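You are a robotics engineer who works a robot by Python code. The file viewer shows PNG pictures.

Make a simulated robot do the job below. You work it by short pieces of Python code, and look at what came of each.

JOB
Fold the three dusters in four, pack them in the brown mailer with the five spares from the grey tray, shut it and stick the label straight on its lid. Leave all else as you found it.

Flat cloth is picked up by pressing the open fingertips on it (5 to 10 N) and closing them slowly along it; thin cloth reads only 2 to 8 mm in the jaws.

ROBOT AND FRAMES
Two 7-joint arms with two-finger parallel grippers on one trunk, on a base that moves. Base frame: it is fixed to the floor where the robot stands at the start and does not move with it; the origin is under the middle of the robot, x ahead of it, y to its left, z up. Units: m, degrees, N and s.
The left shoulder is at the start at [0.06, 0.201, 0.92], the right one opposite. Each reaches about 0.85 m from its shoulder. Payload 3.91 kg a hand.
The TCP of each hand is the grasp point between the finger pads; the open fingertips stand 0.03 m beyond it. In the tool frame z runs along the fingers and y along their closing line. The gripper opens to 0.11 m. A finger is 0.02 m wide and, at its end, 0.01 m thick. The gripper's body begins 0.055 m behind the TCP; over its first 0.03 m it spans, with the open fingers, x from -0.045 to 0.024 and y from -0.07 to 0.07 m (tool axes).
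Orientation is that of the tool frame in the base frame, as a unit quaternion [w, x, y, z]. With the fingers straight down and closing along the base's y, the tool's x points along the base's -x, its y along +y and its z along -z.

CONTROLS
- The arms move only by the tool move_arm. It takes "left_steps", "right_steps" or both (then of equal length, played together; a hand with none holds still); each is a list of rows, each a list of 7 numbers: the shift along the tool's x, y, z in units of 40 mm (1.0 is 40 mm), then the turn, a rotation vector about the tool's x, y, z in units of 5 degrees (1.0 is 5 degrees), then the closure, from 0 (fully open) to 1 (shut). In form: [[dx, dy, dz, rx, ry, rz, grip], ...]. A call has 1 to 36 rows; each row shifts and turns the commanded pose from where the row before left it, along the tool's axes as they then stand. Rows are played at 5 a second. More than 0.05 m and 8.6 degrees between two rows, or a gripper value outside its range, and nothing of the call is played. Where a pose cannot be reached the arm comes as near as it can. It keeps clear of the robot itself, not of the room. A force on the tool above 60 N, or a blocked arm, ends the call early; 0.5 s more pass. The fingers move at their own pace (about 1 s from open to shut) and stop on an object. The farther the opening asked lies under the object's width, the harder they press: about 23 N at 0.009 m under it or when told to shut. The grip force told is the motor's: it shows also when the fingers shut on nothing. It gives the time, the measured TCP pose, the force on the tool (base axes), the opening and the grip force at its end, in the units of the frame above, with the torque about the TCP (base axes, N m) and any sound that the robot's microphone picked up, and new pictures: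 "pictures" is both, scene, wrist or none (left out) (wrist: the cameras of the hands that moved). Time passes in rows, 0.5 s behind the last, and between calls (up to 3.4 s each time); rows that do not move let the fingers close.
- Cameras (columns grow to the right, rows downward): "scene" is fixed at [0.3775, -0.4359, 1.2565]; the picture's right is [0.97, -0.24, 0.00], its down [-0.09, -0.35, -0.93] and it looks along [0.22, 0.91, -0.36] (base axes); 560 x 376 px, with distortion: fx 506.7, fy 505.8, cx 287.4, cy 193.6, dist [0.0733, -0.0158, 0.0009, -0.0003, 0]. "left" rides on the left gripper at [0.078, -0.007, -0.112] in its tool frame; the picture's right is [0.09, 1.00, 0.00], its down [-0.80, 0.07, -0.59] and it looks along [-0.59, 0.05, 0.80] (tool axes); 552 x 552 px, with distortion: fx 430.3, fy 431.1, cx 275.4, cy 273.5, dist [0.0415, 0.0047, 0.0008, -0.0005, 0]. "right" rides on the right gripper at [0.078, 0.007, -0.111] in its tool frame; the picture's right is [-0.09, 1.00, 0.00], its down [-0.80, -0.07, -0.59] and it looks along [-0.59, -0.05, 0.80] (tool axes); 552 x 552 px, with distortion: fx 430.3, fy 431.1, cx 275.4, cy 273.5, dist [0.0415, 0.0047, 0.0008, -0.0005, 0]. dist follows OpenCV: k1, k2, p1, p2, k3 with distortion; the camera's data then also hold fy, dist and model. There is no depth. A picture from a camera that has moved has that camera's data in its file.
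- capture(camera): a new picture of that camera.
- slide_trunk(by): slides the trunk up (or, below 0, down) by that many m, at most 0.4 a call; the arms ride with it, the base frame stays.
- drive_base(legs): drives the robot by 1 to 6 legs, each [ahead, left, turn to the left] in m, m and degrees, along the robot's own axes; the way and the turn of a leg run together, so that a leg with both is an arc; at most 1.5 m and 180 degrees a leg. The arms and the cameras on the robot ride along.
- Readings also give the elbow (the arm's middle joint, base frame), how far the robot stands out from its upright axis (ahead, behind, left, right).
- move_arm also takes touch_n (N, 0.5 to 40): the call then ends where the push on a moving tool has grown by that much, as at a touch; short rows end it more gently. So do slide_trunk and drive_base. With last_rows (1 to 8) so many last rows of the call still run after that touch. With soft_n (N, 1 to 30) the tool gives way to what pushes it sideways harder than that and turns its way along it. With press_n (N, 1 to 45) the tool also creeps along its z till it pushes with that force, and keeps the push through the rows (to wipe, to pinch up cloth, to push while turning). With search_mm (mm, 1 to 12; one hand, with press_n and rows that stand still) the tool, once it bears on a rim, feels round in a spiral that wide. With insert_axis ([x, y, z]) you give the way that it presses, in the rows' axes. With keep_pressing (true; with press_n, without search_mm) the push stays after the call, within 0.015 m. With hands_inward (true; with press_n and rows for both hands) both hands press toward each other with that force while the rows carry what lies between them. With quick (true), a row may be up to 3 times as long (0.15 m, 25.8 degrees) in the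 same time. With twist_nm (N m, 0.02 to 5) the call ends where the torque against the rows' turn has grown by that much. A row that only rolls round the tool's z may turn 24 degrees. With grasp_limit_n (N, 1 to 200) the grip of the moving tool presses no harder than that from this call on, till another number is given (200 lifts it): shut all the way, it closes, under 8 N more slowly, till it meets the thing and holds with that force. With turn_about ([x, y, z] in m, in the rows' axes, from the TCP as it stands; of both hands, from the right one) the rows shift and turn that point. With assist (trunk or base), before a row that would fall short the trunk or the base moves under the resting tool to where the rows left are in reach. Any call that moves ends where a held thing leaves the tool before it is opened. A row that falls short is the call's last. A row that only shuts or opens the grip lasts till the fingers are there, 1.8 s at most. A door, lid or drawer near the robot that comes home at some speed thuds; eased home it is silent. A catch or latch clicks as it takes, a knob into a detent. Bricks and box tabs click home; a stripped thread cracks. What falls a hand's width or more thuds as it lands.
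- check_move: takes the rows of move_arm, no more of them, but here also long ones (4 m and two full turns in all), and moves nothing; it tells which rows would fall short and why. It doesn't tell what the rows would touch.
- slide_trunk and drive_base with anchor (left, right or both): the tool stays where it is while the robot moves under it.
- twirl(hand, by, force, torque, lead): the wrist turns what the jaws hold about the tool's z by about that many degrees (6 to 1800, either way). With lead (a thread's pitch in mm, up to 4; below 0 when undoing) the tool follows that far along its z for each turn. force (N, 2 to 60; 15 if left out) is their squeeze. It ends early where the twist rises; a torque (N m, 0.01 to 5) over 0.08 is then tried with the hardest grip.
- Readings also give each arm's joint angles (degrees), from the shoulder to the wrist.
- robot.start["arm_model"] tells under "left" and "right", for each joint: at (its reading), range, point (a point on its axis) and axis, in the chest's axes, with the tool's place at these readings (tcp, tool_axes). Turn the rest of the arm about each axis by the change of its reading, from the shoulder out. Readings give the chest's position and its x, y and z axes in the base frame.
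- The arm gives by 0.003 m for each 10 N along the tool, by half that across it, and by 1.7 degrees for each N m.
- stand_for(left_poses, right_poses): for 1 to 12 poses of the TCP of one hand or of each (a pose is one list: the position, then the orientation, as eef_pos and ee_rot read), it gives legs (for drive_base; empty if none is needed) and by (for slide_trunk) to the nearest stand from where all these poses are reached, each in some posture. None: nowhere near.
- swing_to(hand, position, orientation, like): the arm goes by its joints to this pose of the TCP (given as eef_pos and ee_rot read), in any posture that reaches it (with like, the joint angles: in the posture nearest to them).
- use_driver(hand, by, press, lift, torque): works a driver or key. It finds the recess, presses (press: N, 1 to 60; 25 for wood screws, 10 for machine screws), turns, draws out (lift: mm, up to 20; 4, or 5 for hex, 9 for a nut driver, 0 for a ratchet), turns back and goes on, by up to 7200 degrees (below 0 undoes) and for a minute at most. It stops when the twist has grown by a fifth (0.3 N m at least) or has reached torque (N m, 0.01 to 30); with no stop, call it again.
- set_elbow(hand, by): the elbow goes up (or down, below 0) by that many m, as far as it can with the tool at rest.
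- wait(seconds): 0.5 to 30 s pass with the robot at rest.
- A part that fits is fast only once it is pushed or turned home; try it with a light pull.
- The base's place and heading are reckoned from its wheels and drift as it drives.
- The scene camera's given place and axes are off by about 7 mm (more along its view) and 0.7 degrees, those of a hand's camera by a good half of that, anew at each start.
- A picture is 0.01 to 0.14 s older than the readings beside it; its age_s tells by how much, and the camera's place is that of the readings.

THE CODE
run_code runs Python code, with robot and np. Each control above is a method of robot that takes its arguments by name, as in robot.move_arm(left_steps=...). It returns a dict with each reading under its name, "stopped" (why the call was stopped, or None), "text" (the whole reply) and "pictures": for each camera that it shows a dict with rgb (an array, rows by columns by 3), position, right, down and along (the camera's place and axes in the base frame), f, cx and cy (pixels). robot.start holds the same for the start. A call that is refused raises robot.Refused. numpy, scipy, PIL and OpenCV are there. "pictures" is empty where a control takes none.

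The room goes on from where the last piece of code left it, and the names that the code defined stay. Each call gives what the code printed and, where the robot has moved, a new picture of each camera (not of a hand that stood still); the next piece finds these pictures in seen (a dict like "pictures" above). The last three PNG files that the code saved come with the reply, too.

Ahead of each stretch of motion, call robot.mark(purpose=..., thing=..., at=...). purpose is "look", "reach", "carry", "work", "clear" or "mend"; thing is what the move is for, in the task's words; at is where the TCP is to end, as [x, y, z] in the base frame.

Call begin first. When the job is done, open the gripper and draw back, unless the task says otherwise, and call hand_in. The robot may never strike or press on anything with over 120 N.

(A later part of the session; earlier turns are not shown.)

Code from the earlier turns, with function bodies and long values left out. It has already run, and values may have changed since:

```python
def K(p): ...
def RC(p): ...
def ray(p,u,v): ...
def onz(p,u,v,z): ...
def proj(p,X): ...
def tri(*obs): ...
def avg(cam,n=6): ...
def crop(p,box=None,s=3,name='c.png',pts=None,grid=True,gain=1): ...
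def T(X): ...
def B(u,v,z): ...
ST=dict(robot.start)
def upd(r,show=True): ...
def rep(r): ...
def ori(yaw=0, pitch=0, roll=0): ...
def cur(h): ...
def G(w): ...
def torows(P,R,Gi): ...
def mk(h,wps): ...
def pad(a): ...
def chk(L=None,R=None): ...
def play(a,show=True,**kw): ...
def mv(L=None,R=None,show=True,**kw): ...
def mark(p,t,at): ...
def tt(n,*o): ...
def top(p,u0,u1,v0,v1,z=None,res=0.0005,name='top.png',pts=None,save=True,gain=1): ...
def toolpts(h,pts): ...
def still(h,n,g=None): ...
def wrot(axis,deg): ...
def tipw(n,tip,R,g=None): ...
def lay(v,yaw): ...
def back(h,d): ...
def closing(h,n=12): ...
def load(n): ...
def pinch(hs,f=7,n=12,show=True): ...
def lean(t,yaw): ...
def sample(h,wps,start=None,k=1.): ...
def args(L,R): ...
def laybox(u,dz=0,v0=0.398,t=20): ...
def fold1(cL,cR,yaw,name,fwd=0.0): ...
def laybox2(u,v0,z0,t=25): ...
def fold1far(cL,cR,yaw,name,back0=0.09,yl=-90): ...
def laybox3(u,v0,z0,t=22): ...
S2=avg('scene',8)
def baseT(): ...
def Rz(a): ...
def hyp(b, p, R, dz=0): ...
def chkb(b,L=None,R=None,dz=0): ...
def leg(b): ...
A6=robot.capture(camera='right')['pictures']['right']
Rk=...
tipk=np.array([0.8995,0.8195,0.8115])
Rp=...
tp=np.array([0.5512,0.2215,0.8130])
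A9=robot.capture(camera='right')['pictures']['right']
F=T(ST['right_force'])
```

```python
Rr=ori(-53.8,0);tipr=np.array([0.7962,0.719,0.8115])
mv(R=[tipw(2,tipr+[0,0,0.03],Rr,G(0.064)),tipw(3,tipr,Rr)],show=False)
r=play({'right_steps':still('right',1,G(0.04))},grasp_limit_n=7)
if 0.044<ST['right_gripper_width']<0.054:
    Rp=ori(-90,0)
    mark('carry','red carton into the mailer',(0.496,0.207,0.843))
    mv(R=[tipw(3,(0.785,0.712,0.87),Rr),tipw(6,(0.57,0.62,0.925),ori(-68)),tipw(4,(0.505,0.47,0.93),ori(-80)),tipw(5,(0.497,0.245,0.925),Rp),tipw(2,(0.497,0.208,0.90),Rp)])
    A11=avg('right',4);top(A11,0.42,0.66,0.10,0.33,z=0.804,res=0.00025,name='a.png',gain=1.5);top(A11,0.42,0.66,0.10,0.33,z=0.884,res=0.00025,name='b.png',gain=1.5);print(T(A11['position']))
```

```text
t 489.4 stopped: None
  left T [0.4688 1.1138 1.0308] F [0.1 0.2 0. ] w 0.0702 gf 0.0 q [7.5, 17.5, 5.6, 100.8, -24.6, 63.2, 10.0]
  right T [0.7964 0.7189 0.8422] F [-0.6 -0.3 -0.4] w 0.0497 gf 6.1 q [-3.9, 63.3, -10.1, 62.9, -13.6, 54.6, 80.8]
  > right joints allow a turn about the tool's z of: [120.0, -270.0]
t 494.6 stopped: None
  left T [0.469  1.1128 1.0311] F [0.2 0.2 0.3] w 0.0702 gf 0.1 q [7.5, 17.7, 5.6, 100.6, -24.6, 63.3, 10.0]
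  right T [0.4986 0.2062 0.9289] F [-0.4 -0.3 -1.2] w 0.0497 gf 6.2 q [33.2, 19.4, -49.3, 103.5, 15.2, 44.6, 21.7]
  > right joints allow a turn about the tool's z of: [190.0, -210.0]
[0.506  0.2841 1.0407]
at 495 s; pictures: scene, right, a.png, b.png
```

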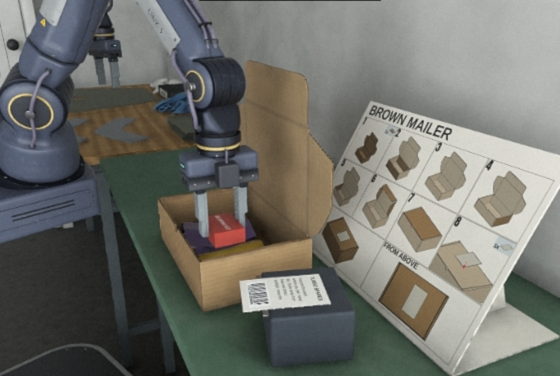

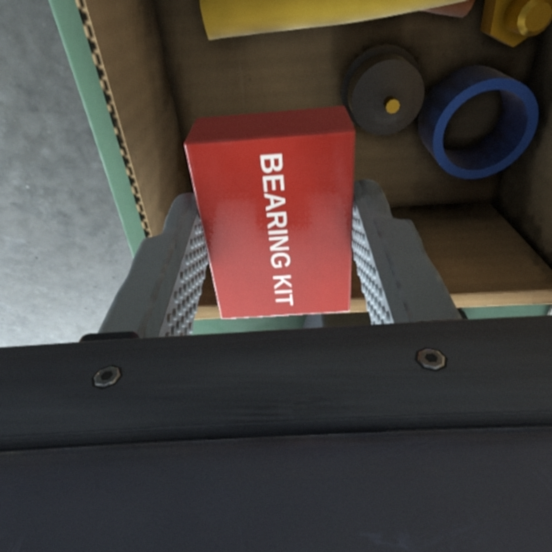

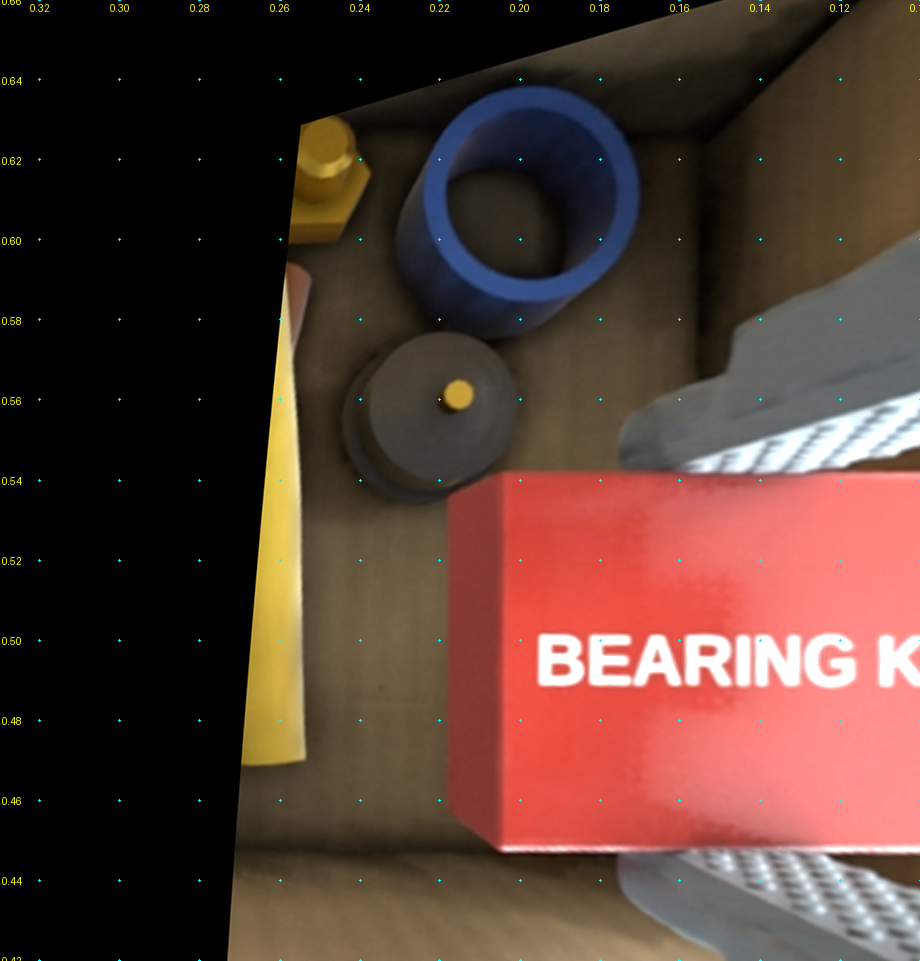

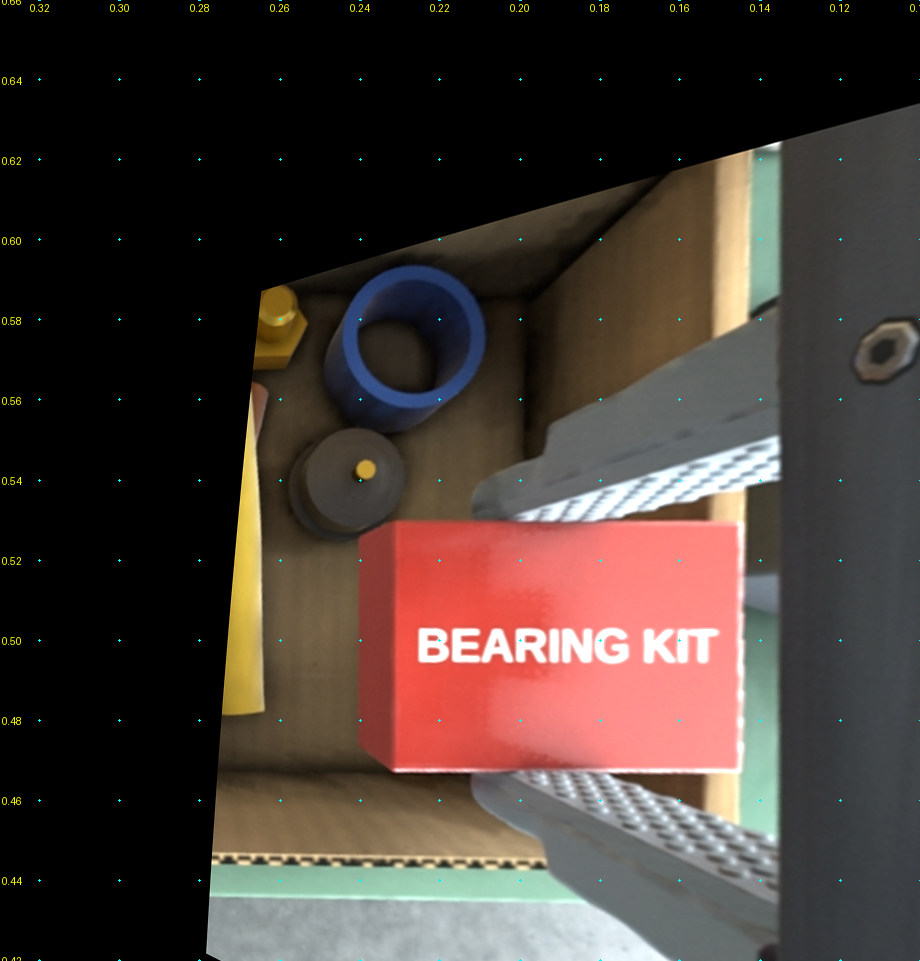

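```python
tp=np.array([0.498,0.209,0.8130])
mv(R=[tipw(3,(0.498,0.209,0.845),Rp),tipw(3,tp,Rp)])
A12=robot.capture(camera='right')['pictures']['right'];crop(A12,None,1.5,'c.png',gain=1.4)
F=T(ST['right_force'])
if np.linalg.norm(F)<6:
    mark('clear','red carton',(0.50,0.27,0.95))
    play({'right_steps':still('right',1,G(0.056))},show=False)
    Rw=ori(-54,0);tipw_=np.array([0.8175,0.815,0.8115])
    mark('reach','white carton in the grey tray',tipw_-0.03*Rw[:,2])
    mv(R=[tipw(3,(0.498,0.209,0.872),Rp),tipw(3,(0.50,0.27,0.92),Rp),tipw(5,(0.52,0.52,0.93),ori(-76)),tipw(8,(0.77,0.785,0.91),Rw),tipw(3,tipw_+[0,0,0.06],Rw)])
    A13=avg('right',4);top(A13,0.74,0.90,0.72,0.90,z=0.826,res=0.0002,name='a.png',gain=1.0);print(T(A13['position']))
```

```text
t 496.2 stopped: None
  left T [0.469  1.1127 1.0311] F [0.1 0.1 0.3] w 0.0702 gf 0.1 q [7.5, 17.7, 5.6, 100.6, -24.6, 63.3, 10.0]
  right T [0.498  0.2098 0.8429] F [-0.3 -0.3 -1.1] w 0.0497 gf 6.3 q [44.4, 30.6, -39.1, 105.2, 27.1, 32.7, 12.2]
  > right joints allow a turn about the tool's z of: [190.0, -260.0]
t 503.4 stopped: None
  left T [0.4686 1.114  1.0308] F [0.  0.2 0.1] w 0.0702 gf 0.0 q [7.5, 17.5, 5.6, 100.9, -24.6, 63.2, 10.0]
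  right T [0.816  0.8165 0.8994] F [-0.4 -0.4 -0.3] w 0.0557 gf 0.0 q [-12.7, 71.8, -13.2, 39.8, -7.8, 71.9, 84.1]
  > right joints allow a turn about the tool's z of: [100.0, -270.0]
[0.7762 0.8841 1.0109]
at 503 s; pictures: scene, right, c.png, a.png
```

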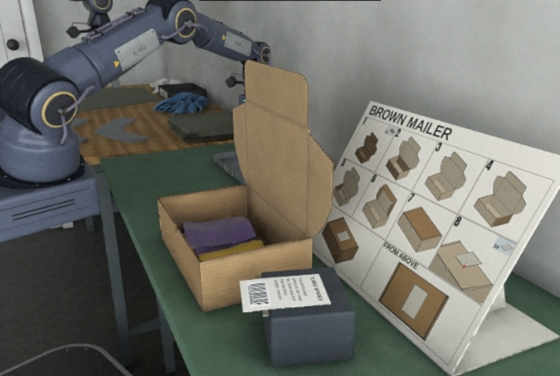

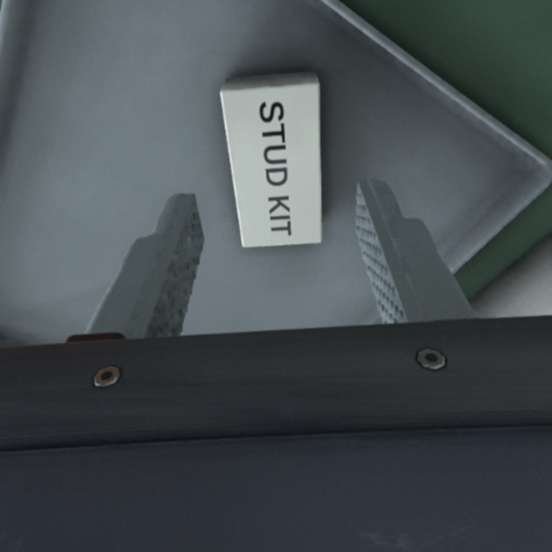

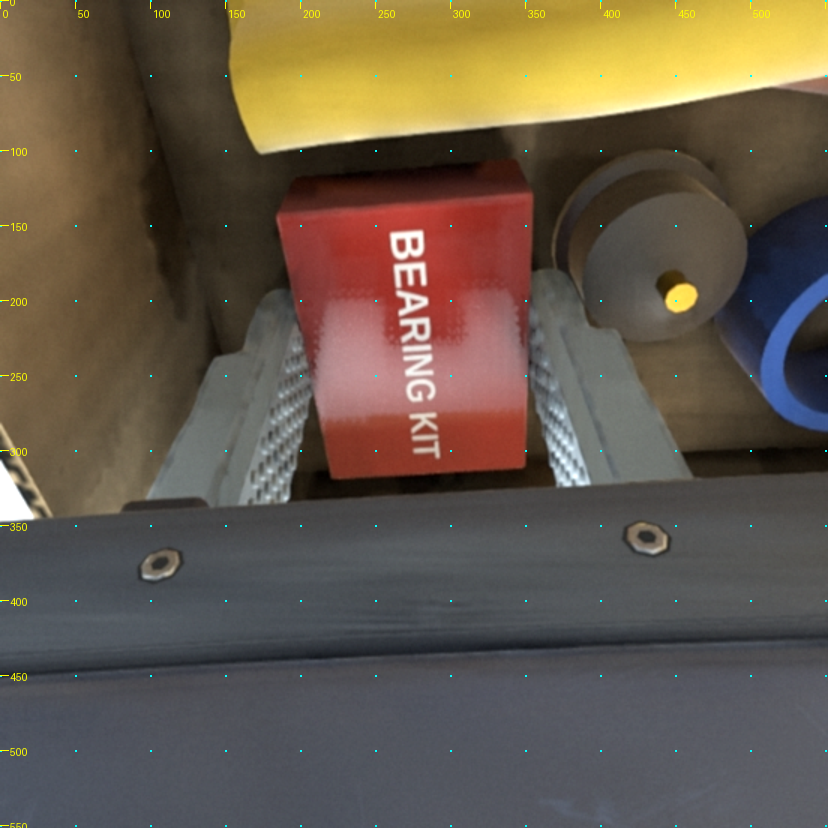

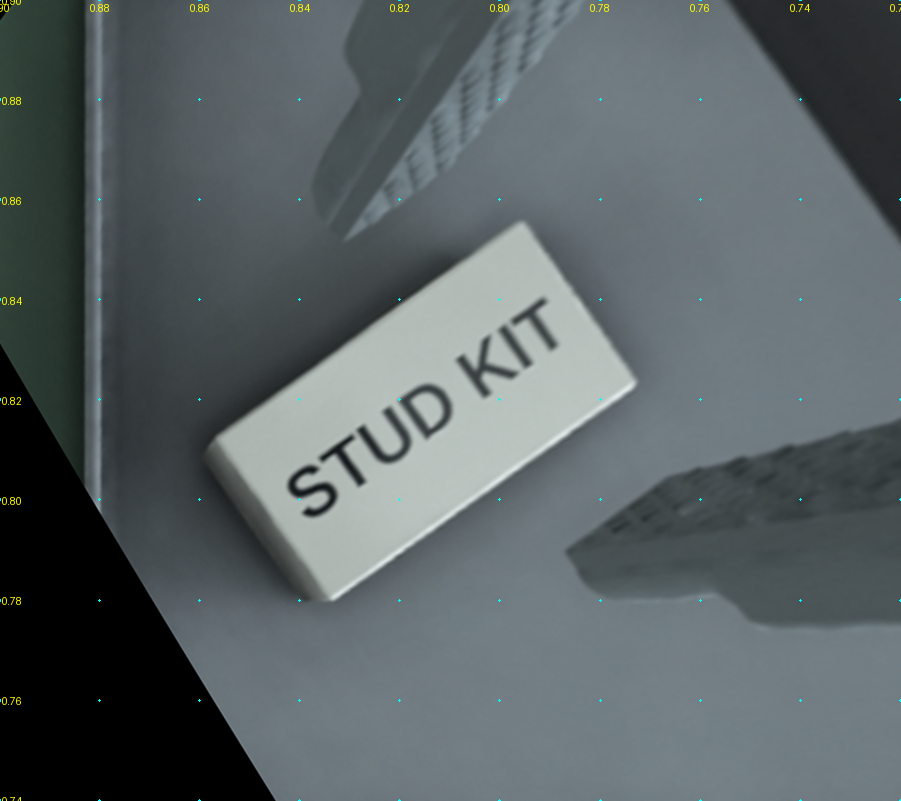

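```python
Rw=ori(-55,0);tw=np.array([0.8178,0.8147,0.8115])
mv(R=[tipw(2,tw+[0,0,0.03],Rw,G(0.053)),tipw(3,tw,Rw)],show=False)
r=play({'right_steps':still('right',1,G(0.03))},grasp_limit_n=7)
if 0.034<ST['right_gripper_width']<0.044:
    Rp=ori(-90,0)
    mark('carry','white carton into the mailer',(0.501,0.211,0.867))
    mv(R=[tipw(3,(0.805,0.805,0.87),Rw),tipw(7,(0.57,0.64,0.925),ori(-68)),tipw(4,(0.508,0.47,0.93),ori(-80)),tipw(5,(0.501,0.25,0.925),Rp),tipw(3,(0.501,0.2115,0.89),Rp),tipw(3,(0.501,0.2115,0.85),Rp)])
    mv(R=[tipw(3,(0.501,0.2115,0.8345),Rp)],touch_n=2.5)
    A14=avg('right',4);top(A14,0.42,0.66,0.10,0.33,z=0.85,res=0.00025,name='a.png',gain=1.3);print(T(A14['position']))
```

```text
t 506.4 stopped: None
  left T [0.4686 1.114  1.0307] F [0.  0.  0.2] w 0.0702 gf 0.0 q [7.5, 17.5, 5.6, 100.9, -24.6, 63.2, 10.0]
  right T [0.8177 0.8149 0.8411] F [-0.5 -0.1 -0.4] w 0.0396 gf 6.4 q [-10.6, 77.3, -13.3, 39.0, -7.5, 66.9, 84.5]
  > right joints allow a turn about the tool's z of: [100.0, -270.0]
t 512.6 stopped: None
  left T [0.469  1.1128 1.0311] F [0.2 0.4 0.2] w 0.0702 gf 0.1 q [7.5, 17.7, 5.6, 100.6, -24.6, 63.2, 10.0]
  right T [0.4993 0.2113 0.8786] F [-0.3 -0.3 -1.4] w 0.0395 gf 6.4 q [37.3, 26.8, -46.8, 105.4, 25.2, 37.9, 14.2]
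  > right joints allow a turn about the tool's z of: [190.0, -260.0]
t 513.6 stopped: None
  left T [0.4691 1.1128 1.031 ] F [0.1 0.4 0.2] w 0.0702 gf 0.0 q [7.5, 17.7, 5.6, 100.6, -24.6, 63.2, 10.0]
  right T [0.5007 0.2127 0.8645] F [-0.1 -0.2 -1.5] w 0.0395 gf 6.5 q [38.6, 28.6, -45.0, 105.9, 27.1, 35.2, 13.1]
  > right joints allow a turn about the tool's z of: [190.0, -260.0]
[0.5078 0.2916 0.9756]
at 514 s; pictures: scene, right, a.png
```

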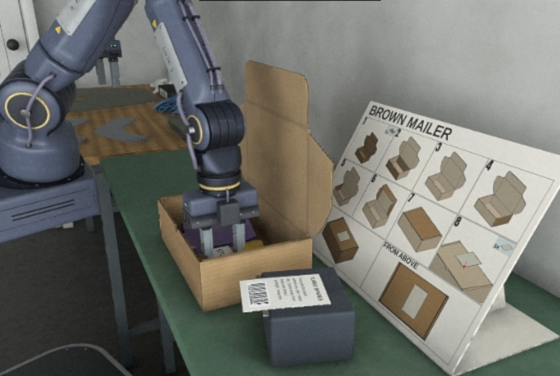

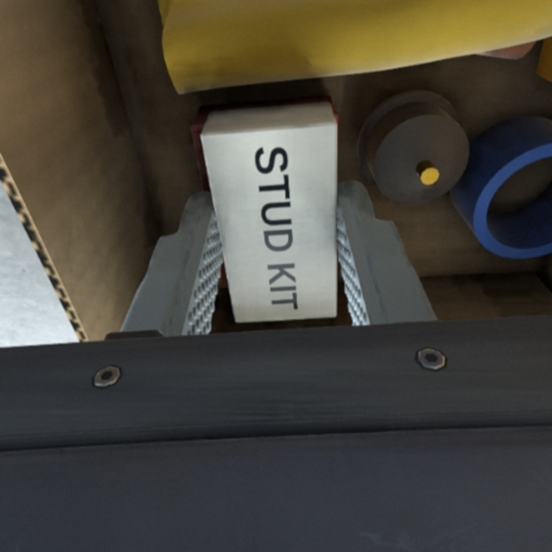

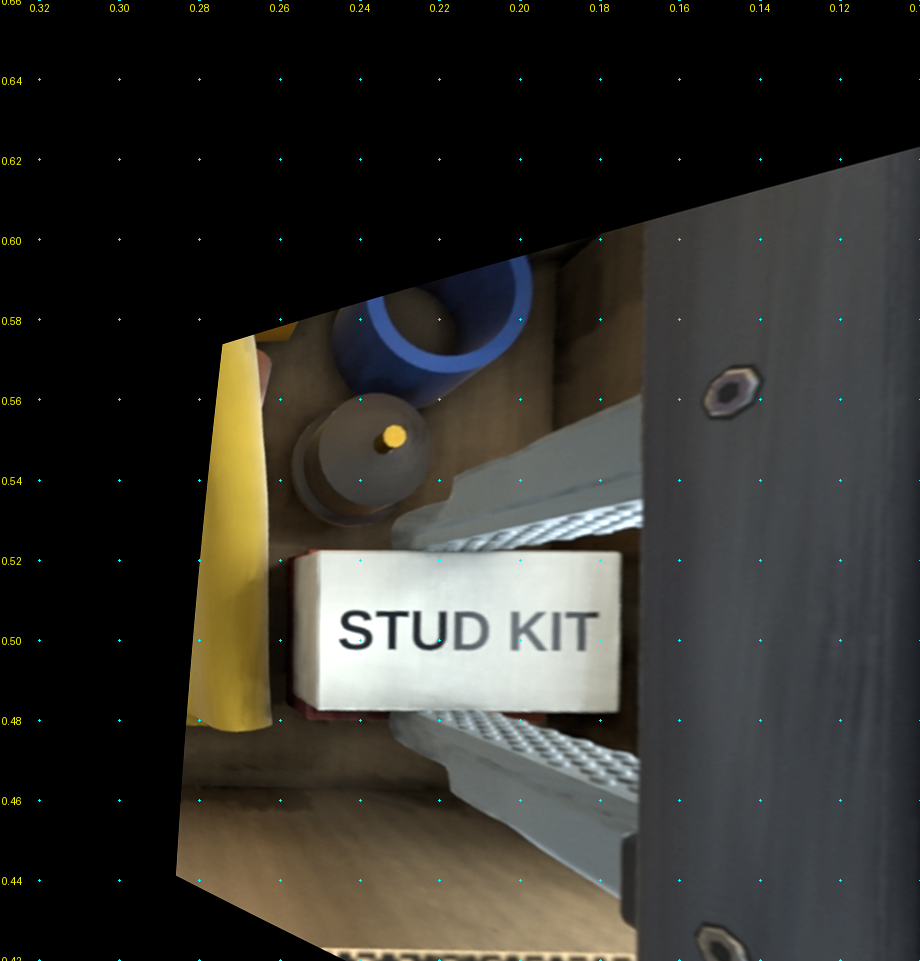

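```python
crop(S2,(315,110,440,275),8,'a.png',gain=1.1);crop(S2,(220,50,345,280),5,'b.png',gain=1.2)
def tcp(tip,R): return np.array(tip,float)-0.03*R[:,2]
def about(pt,axis,deg,tip,R):
    M=wrot(axis,deg);return np.array(pt,float)+M@(np.array(tip,float)-pt),M@R
CR=np.array([0.632,0.29,1.07]);EL=np.array([0.629,0.426,0.98])
for bu in (0.0,0.05,0.10):
    b=(bu,0.29,0)
    W=[(tcp((0.6,0.5,1.15),ori(-60,45)),ori(-60,45))]
    for a in (0,30,60,90,110,130,90):
        t,Rr=about(CR,(0,1,0),-a,(0.632,0.375,1.095),ori(-90,45));W.append((tcp(t,Rr),Rr))
    W.append((tcp((0.6,0.56,1.03),ori(-90,70)),ori(-90,70)))
    for a in (0,30,60,90,110):
        t,Rr=about(EL,(0,0,1),a,(0.629,0.45,0.99),ori(-90,70));W.append((tcp(t,Rr),Rr))
    print(bu);chkb(b,L=W)
```

```text
0.0
every row is in reach
0.05
every row is in reach
0.1
every row is in reach
at 514 s; pictures: scene, a.png, b.png
```

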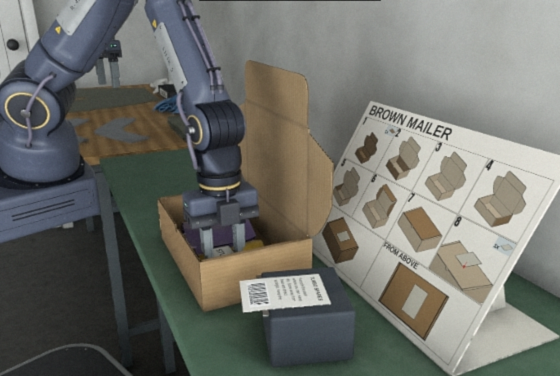

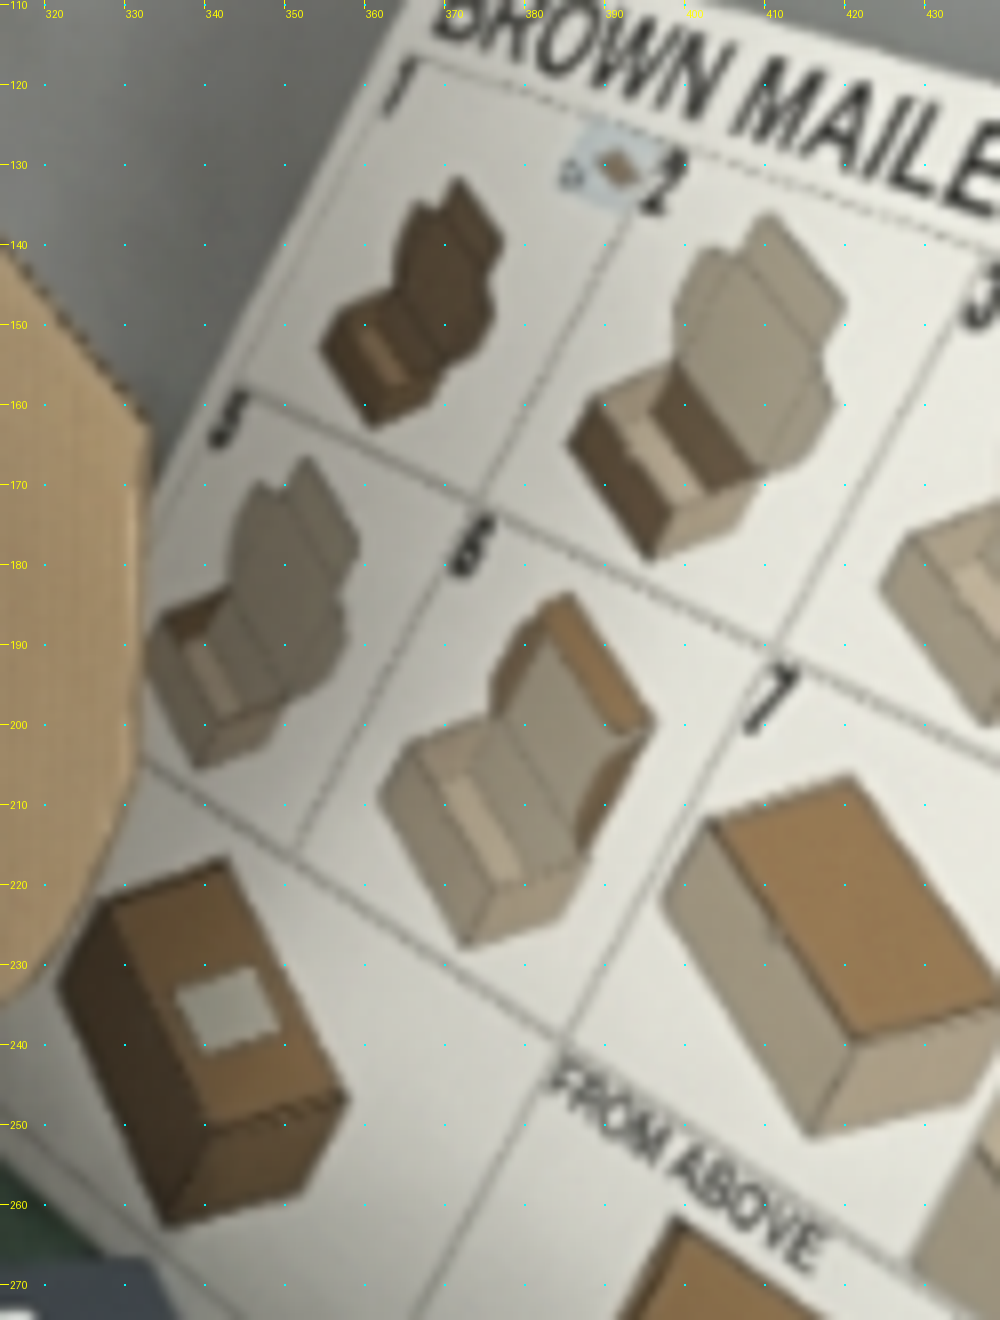

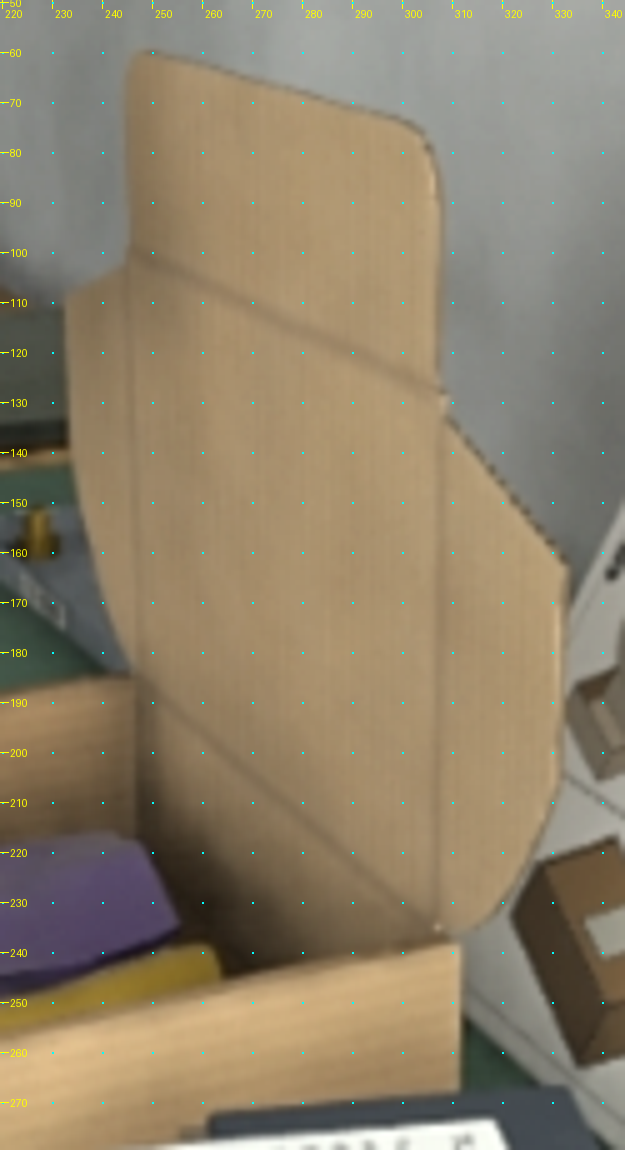

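```python
def onu(p,x,y,u):
    o,d=ray(p,x,y);o=T(o);d=T(d);return o+d*(u-o[0])/d[0]
for n,q in dict(hingeR=(306.5,235),hingeL=(246.5,184),creR=(307,127),creL=(245.5,99.5),flapTR=(298,72.5),flapTL=(249,59.5),earR1=(308,132),earR2=(332.5,162.5),earR3=(331.5,205),earR4=(319,231),earL2=(232.5,108.5),earL3=(233.5,141)).items(): print(n,onu(S2,*q,0.636))
mark('clear','white carton',(0.47,0.19,1.0))
play({'right_steps':still('right',1,G(0.048))},show=False)
mv(R=[tipw(3,(0.501,0.2115,0.89),Rp),tipw(6,(0.475,0.20,0.985),ori(-45,5),G(0.03))])
A15=avg('right',4)
b=(0.05,0.29,0);print(leg(b))
mark('reach','tuck flap of the mailer',(0.632,0.40,1.12))
r=robot.drive_base(legs=[leg(b)],anchor='right');upd(r);print(baseT())
```

```text
hingeR [0.636  0.1633 0.8892]
hingeL [0.636  0.4337 0.8902]
creR [0.636  0.167  1.0711]
creL [0.636  0.4243 1.0695]
flapTR [0.636  0.1989 1.1488]
flapTL [0.636  0.3997 1.1476]
earR1 [0.636  0.1635 1.0641]
earR2 [0.636  0.0882 1.0367]
earR3 [0.636  0.0869 0.9714]
earR4 [0.636  0.122  0.9142]
earL2 [0.636  0.5018 1.0373]
earL3 [0.636  0.504  0.9662]
t 516.7 stopped: None
  left T [0.4689 1.113  1.031 ] F [0.2 0.5 0.1] w 0.0702 gf 0.2 q [7.5, 17.8, 5.6, 100.6, -24.6, 63.2, 10.0]
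  right T [0.4737 0.2022 1.0155] F [-0.2 -0.2 -0.5] w 0.0299 gf 0.1 q [24.9, 0.4, -51.7, 104.8, -4.1, 50.8, -10.8]
  > right joints allow a turn about the tool's z of: [180.0, -160.0]
[-0.16471249360937942, -0.39530552307496003, -19.4]
t 525.8 stopped: None
  left T [0.4913 0.5742 1.0307] F [0.4 0.3 0.1] w 0.0702 gf 0.1 q [7.5, 17.6, 5.6, 100.7, -24.6, 63.2, 10.0]
  right T [0.4773 0.2078 1.015 ] F [-0.4 -0.1 -0.3] w 0.0299 gf 0.1 q [-20.5, 27.4, 6.9, 105.6, -30.7, 58.8, 89.8]
(np.float64(0.053889701058891834), np.float64(0.2923998976056307), 0.5999999999999996)
at 526 s; pictures: scene, right, left
```

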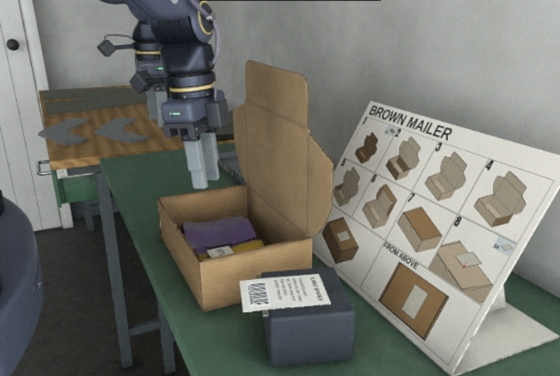

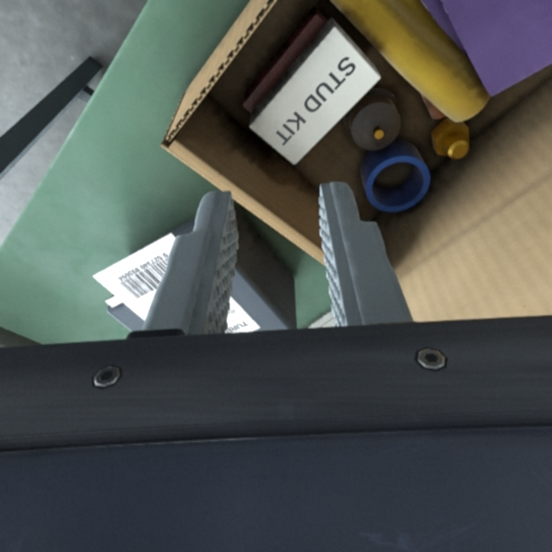

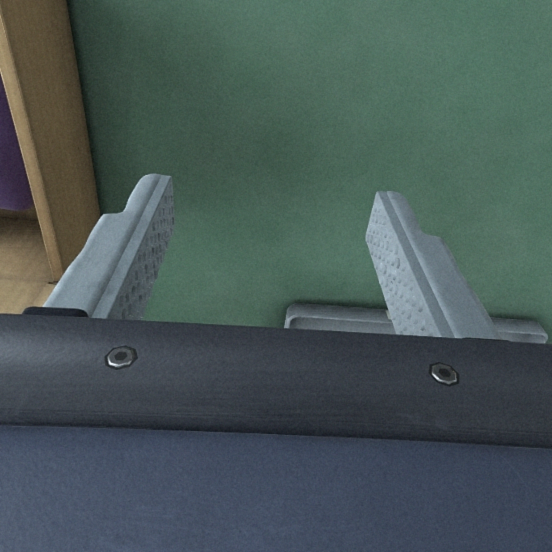

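```python
RF=ori(-90,45)
Lw=[tipw(5,(0.53,0.56,1.10),ori(-40,20),G(0.05)),tipw(8,(0.625,0.475,1.19),RF,G(0.03))]
Rw_=[tipw(5,(0.495,0.15,1.01),ori(-5,28)),tipw(8,(0.55,0.06,1.03),ori(55,62),G(0.04))]
chk(Lw,Rw_)
mv(Lw,Rw_)
B0=avg('left',6);B1=avg('right',6);S3=avg('scene',6)
crop(B0,None,2,'a.png');crop(B1,None,2,'b.png');crop(S3,None,2,'c.png');print(T(ST['left_elbow']),T(ST['right_elbow']))
```

```text
left_steps 14 max step 0.022799999999999997 8.5
right_steps 14 max step 0.0176 8.35
every row is in reach
t 530.3 stopped: None
  left T [0.6242 0.4958 1.2115] F [0.4 0.2 0.1] w 0.0302 gf 0.0 q [15.6, 38.1, 26.1, 46.3, 9.0, 96.6, -84.0]
  right T [0.5347 0.0375 1.0441] F [-0.6 -0.2 -0.6] w 0.0409 gf 0.2 q [73.1, 28.5, 56.9, 109.9, 31.7, 38.6, -107.2]
  > left joints allow a turn about the tool's z of: [100.0, -270.0]
  > right joints allow a turn about the tool's z of: [300.0, -140.0]
[0.3136 0.6374 1.31  ] [ 0.1677 -0.1577  1.306 ]
at 530 s; pictures: scene, right, left, a.png, b.png, c.png
```

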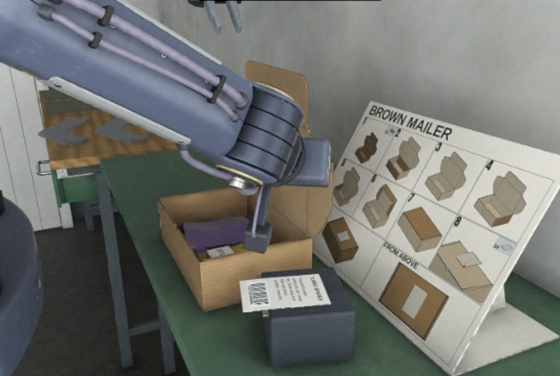

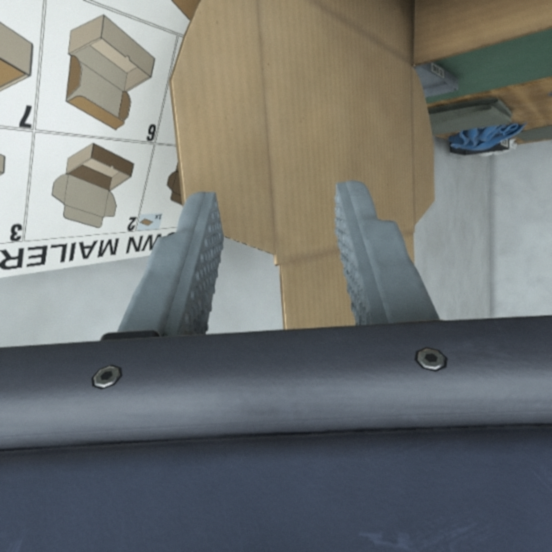

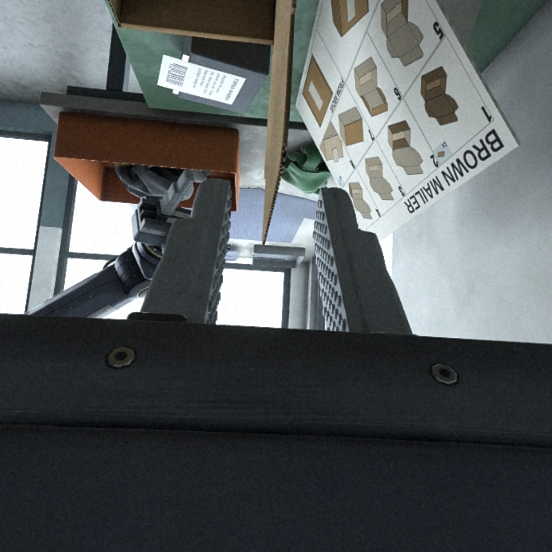

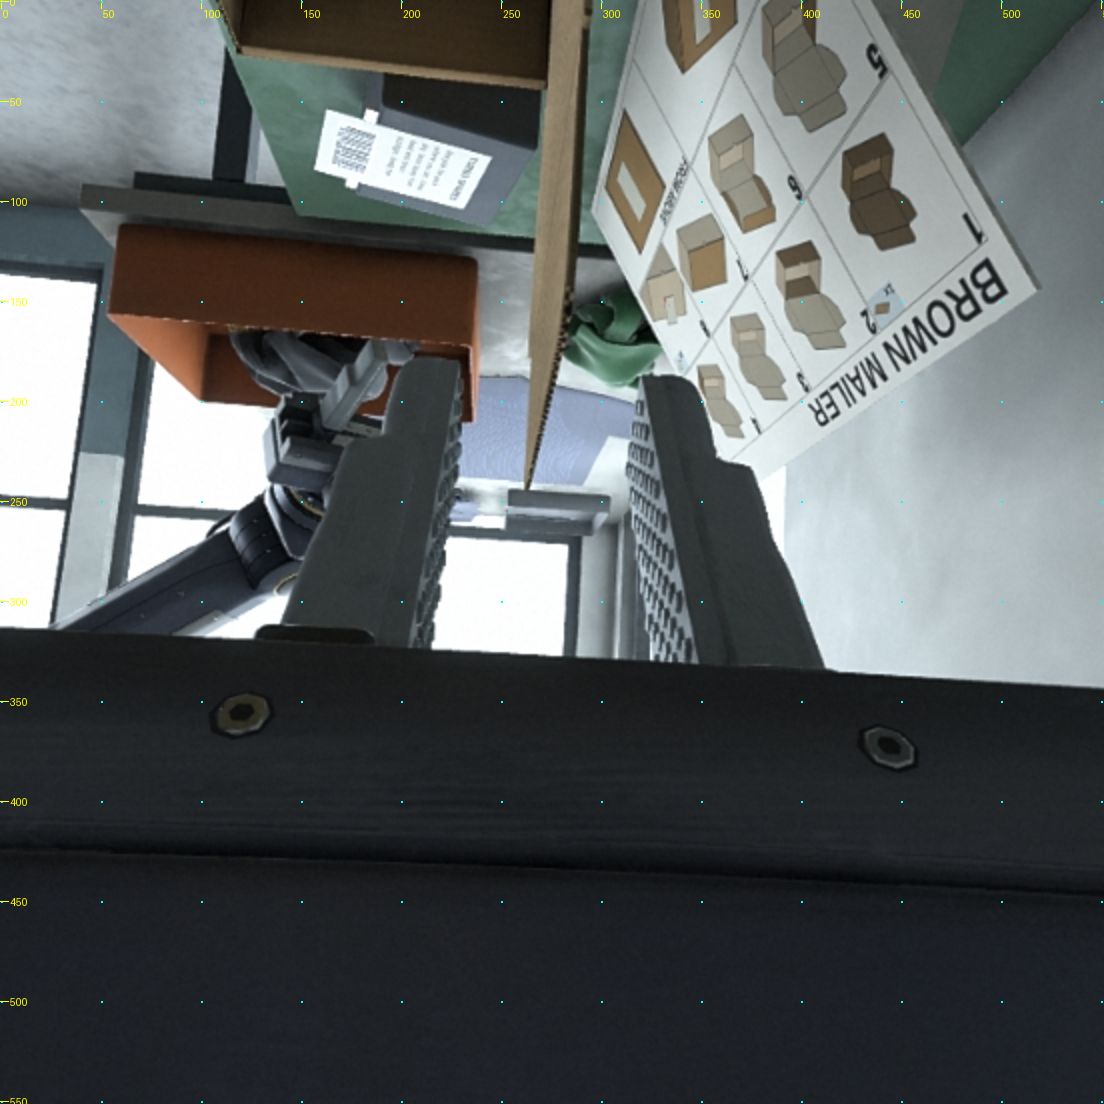

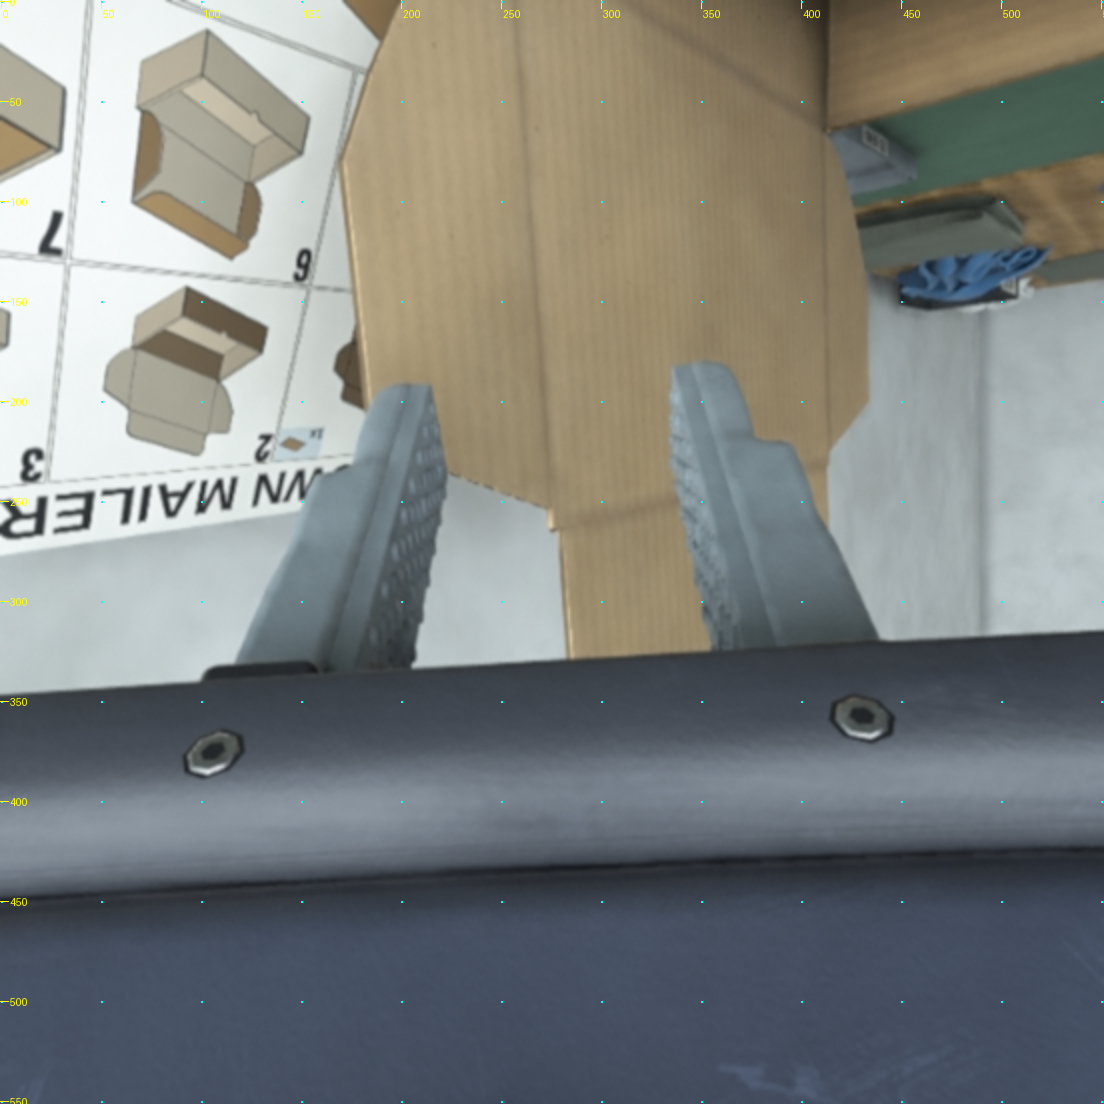

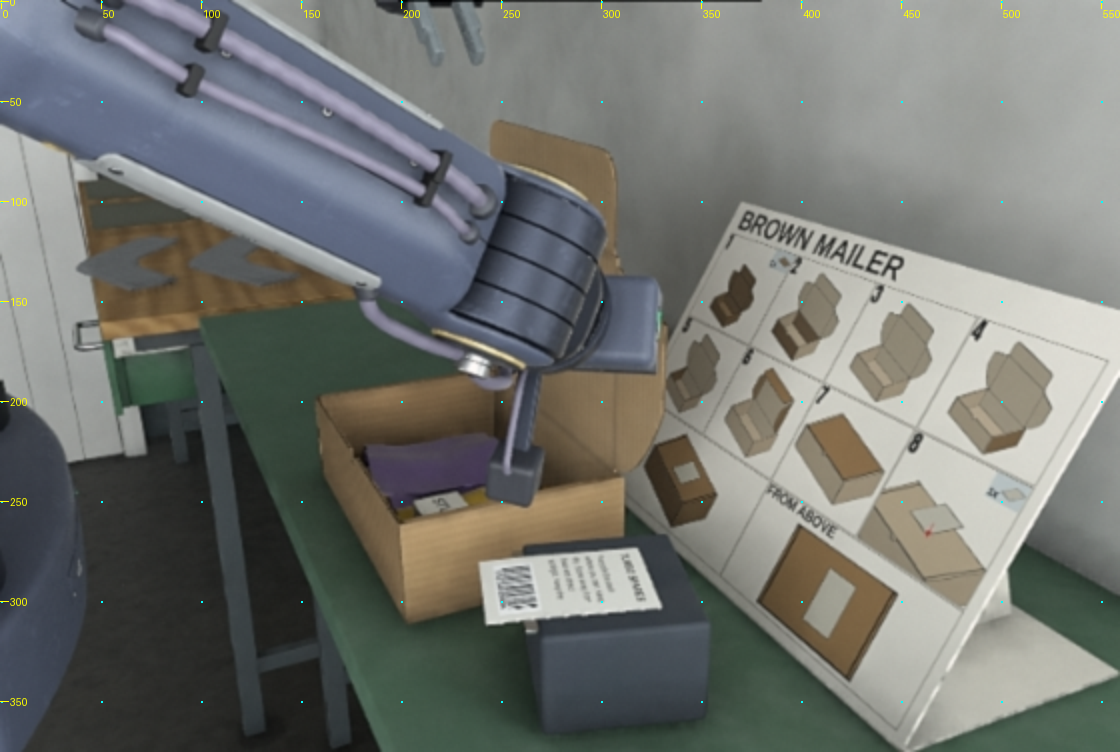

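```python
crop(B0,(235,0,325,260),4.5,'a.png',gain=1.3)
for u in (0.624,0.627,0.63):
    print(u)
    for n,q in dict(hingeL=(413,65),creR=(277.5,263),creL=(412,232),earR1=(274,254),earR3=(169,79),earL2=(433,201),earL1=(413,226),earRc=(258.5,30)).items(): print('  ',n,onu(B1,*q,u))
def onv(p,x,y,v):
    o,d=ray(p,x,y);o=T(o);d=T(d);return o+d*(v-o[1])/d[1]
print('flap far top',onv(B0,263.7,244,0.19),T(B0['position']),T(B1['position']))
for n,q in dict(FR=(118,26),BR=(272,43)).items(): print(n,T(onz(B0,*q,0.884)))
```

```text
0.624
   hingeL [0.624  0.4122 0.8899]
   creR [0.624  0.1534 1.0624]
   creL [0.624  0.3978 1.0639]
   earR1 [0.624  0.1505 1.056 ]
   earR3 [0.624  0.0791 0.9616]
   earL2 [0.624  0.4702 1.0328]
   earL1 [0.624  0.4013 1.0576]
   earRc [0.624  0.1525 0.9211]
0.627
   hingeL [0.627  0.4206 0.8875]
   creR [0.627  0.1573 1.063 ]
   creL [0.627  0.4059 1.0645]
   earR1 [0.627  0.1543 1.0565]
   earR3 [0.627  0.0817 0.9605]
   earL2 [0.627  0.4796 1.0329]
   earL1 [0.627  0.4095 1.0581]
   earRc [0.627  0.1564 0.9192]
0.63
   hingeL [0.63   0.429  0.8851]
   creR [0.63   0.1612 1.0636]
   creL [0.63   0.414  1.0651]
   earR1 [0.63   0.1581 1.057 ]
   earR3 [0.63   0.0843 0.9593]
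   earL2 [0.63  0.489 1.033]
   earL1 [0.63   0.4177 1.0586]
   earRc [0.63   0.1602 0.9174]
flap far top [0.6277 0.19   1.1361] [0.6177 0.6295 1.2353] [ 0.4519 -0.0689  1.0274]
FR [0.4418 0.1572 0.884 ]
BR [0.6218 0.1581 0.884 ]
at 530 s; pictures: a.png
```

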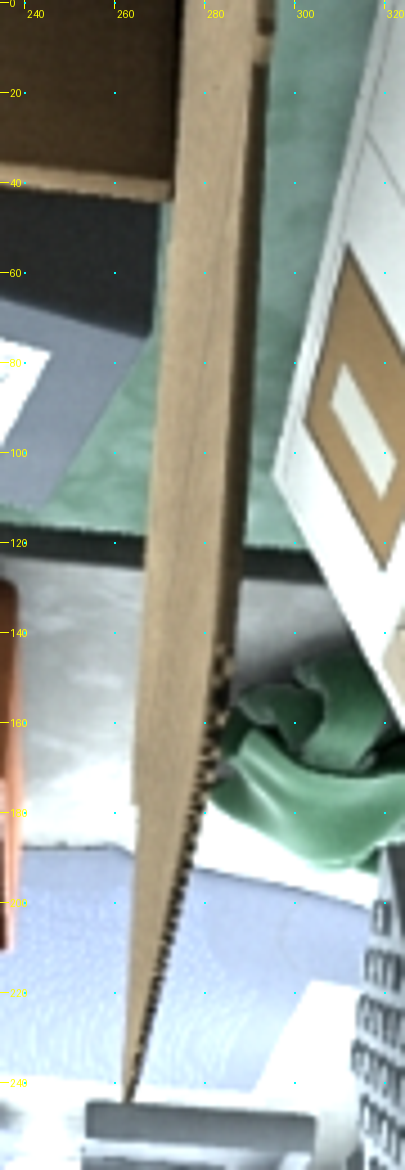

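```python
for q in ((284.5,150),(287,100),(290.5,40),(280,175)): print(q,onv(B0,*q,0.415))
print('ear L outer',onv(B0,293.5,3,0.495))
p,Rr=cur('left');w=ST['left_gripper_width']
pts=[B(*(p+Rr@np.array([x,s*w/2,0.03]))) for s in(-1,1) for x in(0.01,-0.01)]
print(proj(B0,pts))
crop(B0,(190,160,350,260),6,'a.png',pts=proj(B0,pts),gain=1.5)
```

```text
(284.5, 150) [0.6301 0.415  1.1356]
(287, 100) [0.6297 0.415  1.1074]
(290.5, 40) [0.6295 0.415  1.0726]
(280, 175) [0.6286 0.415  1.1495]
ear L outer [0.6253 0.495  1.1194]
[[233.7174 189.9606]
 [232.1649 237.8793]
 [317.79   196.7816]
 [310.2153 243.7408]]
at 530 s; pictures: a.png
```

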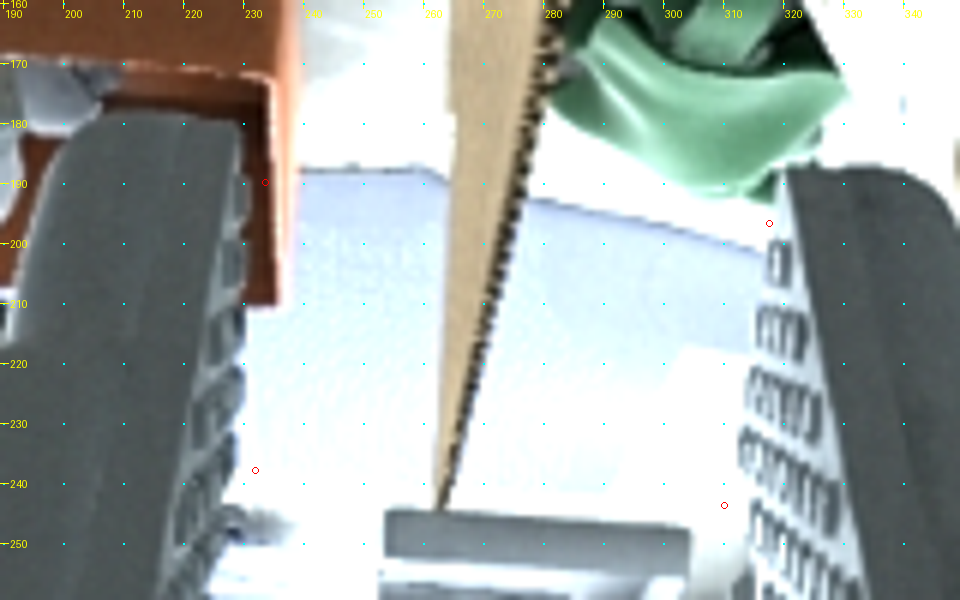

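```python
CR=np.array([0.630,0.29,1.065]);tf=np.array([0.630,0.378,1.093])
mv(L=[tipw(3,(0.630,0.435,1.15),RF,G(0.022)),tipw(4,tf,RF)],show=False)
play({'left_steps':still('left',1,G(0.007))},grasp_limit_n=6)
mark('work','tuck flap of the mailer',tcp(*about(CR,(0,1,0),-120,tf,RF)))
def arcw(pt,axis,a0,a1,tip,R,step=7.5,g=None):
    n=max(1,int(np.ceil(abs(a1-a0)/step)));return [tipw(1,*about(pt,axis,a0+(a1-a0)*(k+1)/n,tip,R),g) for k in range(n)]
W=arcw(CR,(0,1,0),0,-120,tf,RF)
chk(W)
mv(L=W,touch_n=8)
B2=avg('left',4);B3=avg('right',4);S4=avg('scene',4)
crop(B2,None,1.6,'a.png',gain=1.2);crop(B3,None,1.6,'b.png');crop(S4,(120,0,400,330),3,'c.png');print(T(ST['left_elbow']))
```

```text
t 534.1 stopped: None
  left T [0.6298 0.3995 1.1137] F [ 0.4  0.2 -0.2] w 0.0067 gf 0.0 q [12.4, 40.7, 26.2, 65.9, 8.4, 73.2, -85.3]
  right T [0.5348 0.0373 1.0441] F [-0.7 -0.3 -0.7] w 0.0409 gf 0.1 q [73.1, 28.5, 56.9, 109.9, 31.7, 38.6, -107.2]
  > left joints allow a turn about the tool's z of: [120.0, -280.0]
left_steps 16 max step 0.0064 7.5
every row is in reach
t 537.0 stopped: stopped in row 6 (left hand): the force on the tool changed by as much as was asked; the commanded pose now lies on the row's line, as far along as the tool got
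  left T [0.6037 0.3989 1.109 ] F [-0.5  0.  -0.2] w 0.0088 gf 4.3 q [44.0, 43.6, 71.0, 93.0, -25.4, 42.5, -83.0]
  right T [0.5347 0.0376 1.0443] F [-0.6 -0.3 -0.7] w 0.0409 gf 0.1 q [73.1, 28.4, 56.9, 109.9, 31.7, 38.7, -107.1]
  > left joints allow a turn about the tool's z of: [110.0, -300.0]
  > stopped in row 6 (left hand): the force on the tool changed by as much as was asked; the commanded pose now lies on the row's line, as far along as the tool got
[0.2792 0.7297 1.253 ]
at 537 s; pictures: scene, left, a.png, b.png, c.png
```

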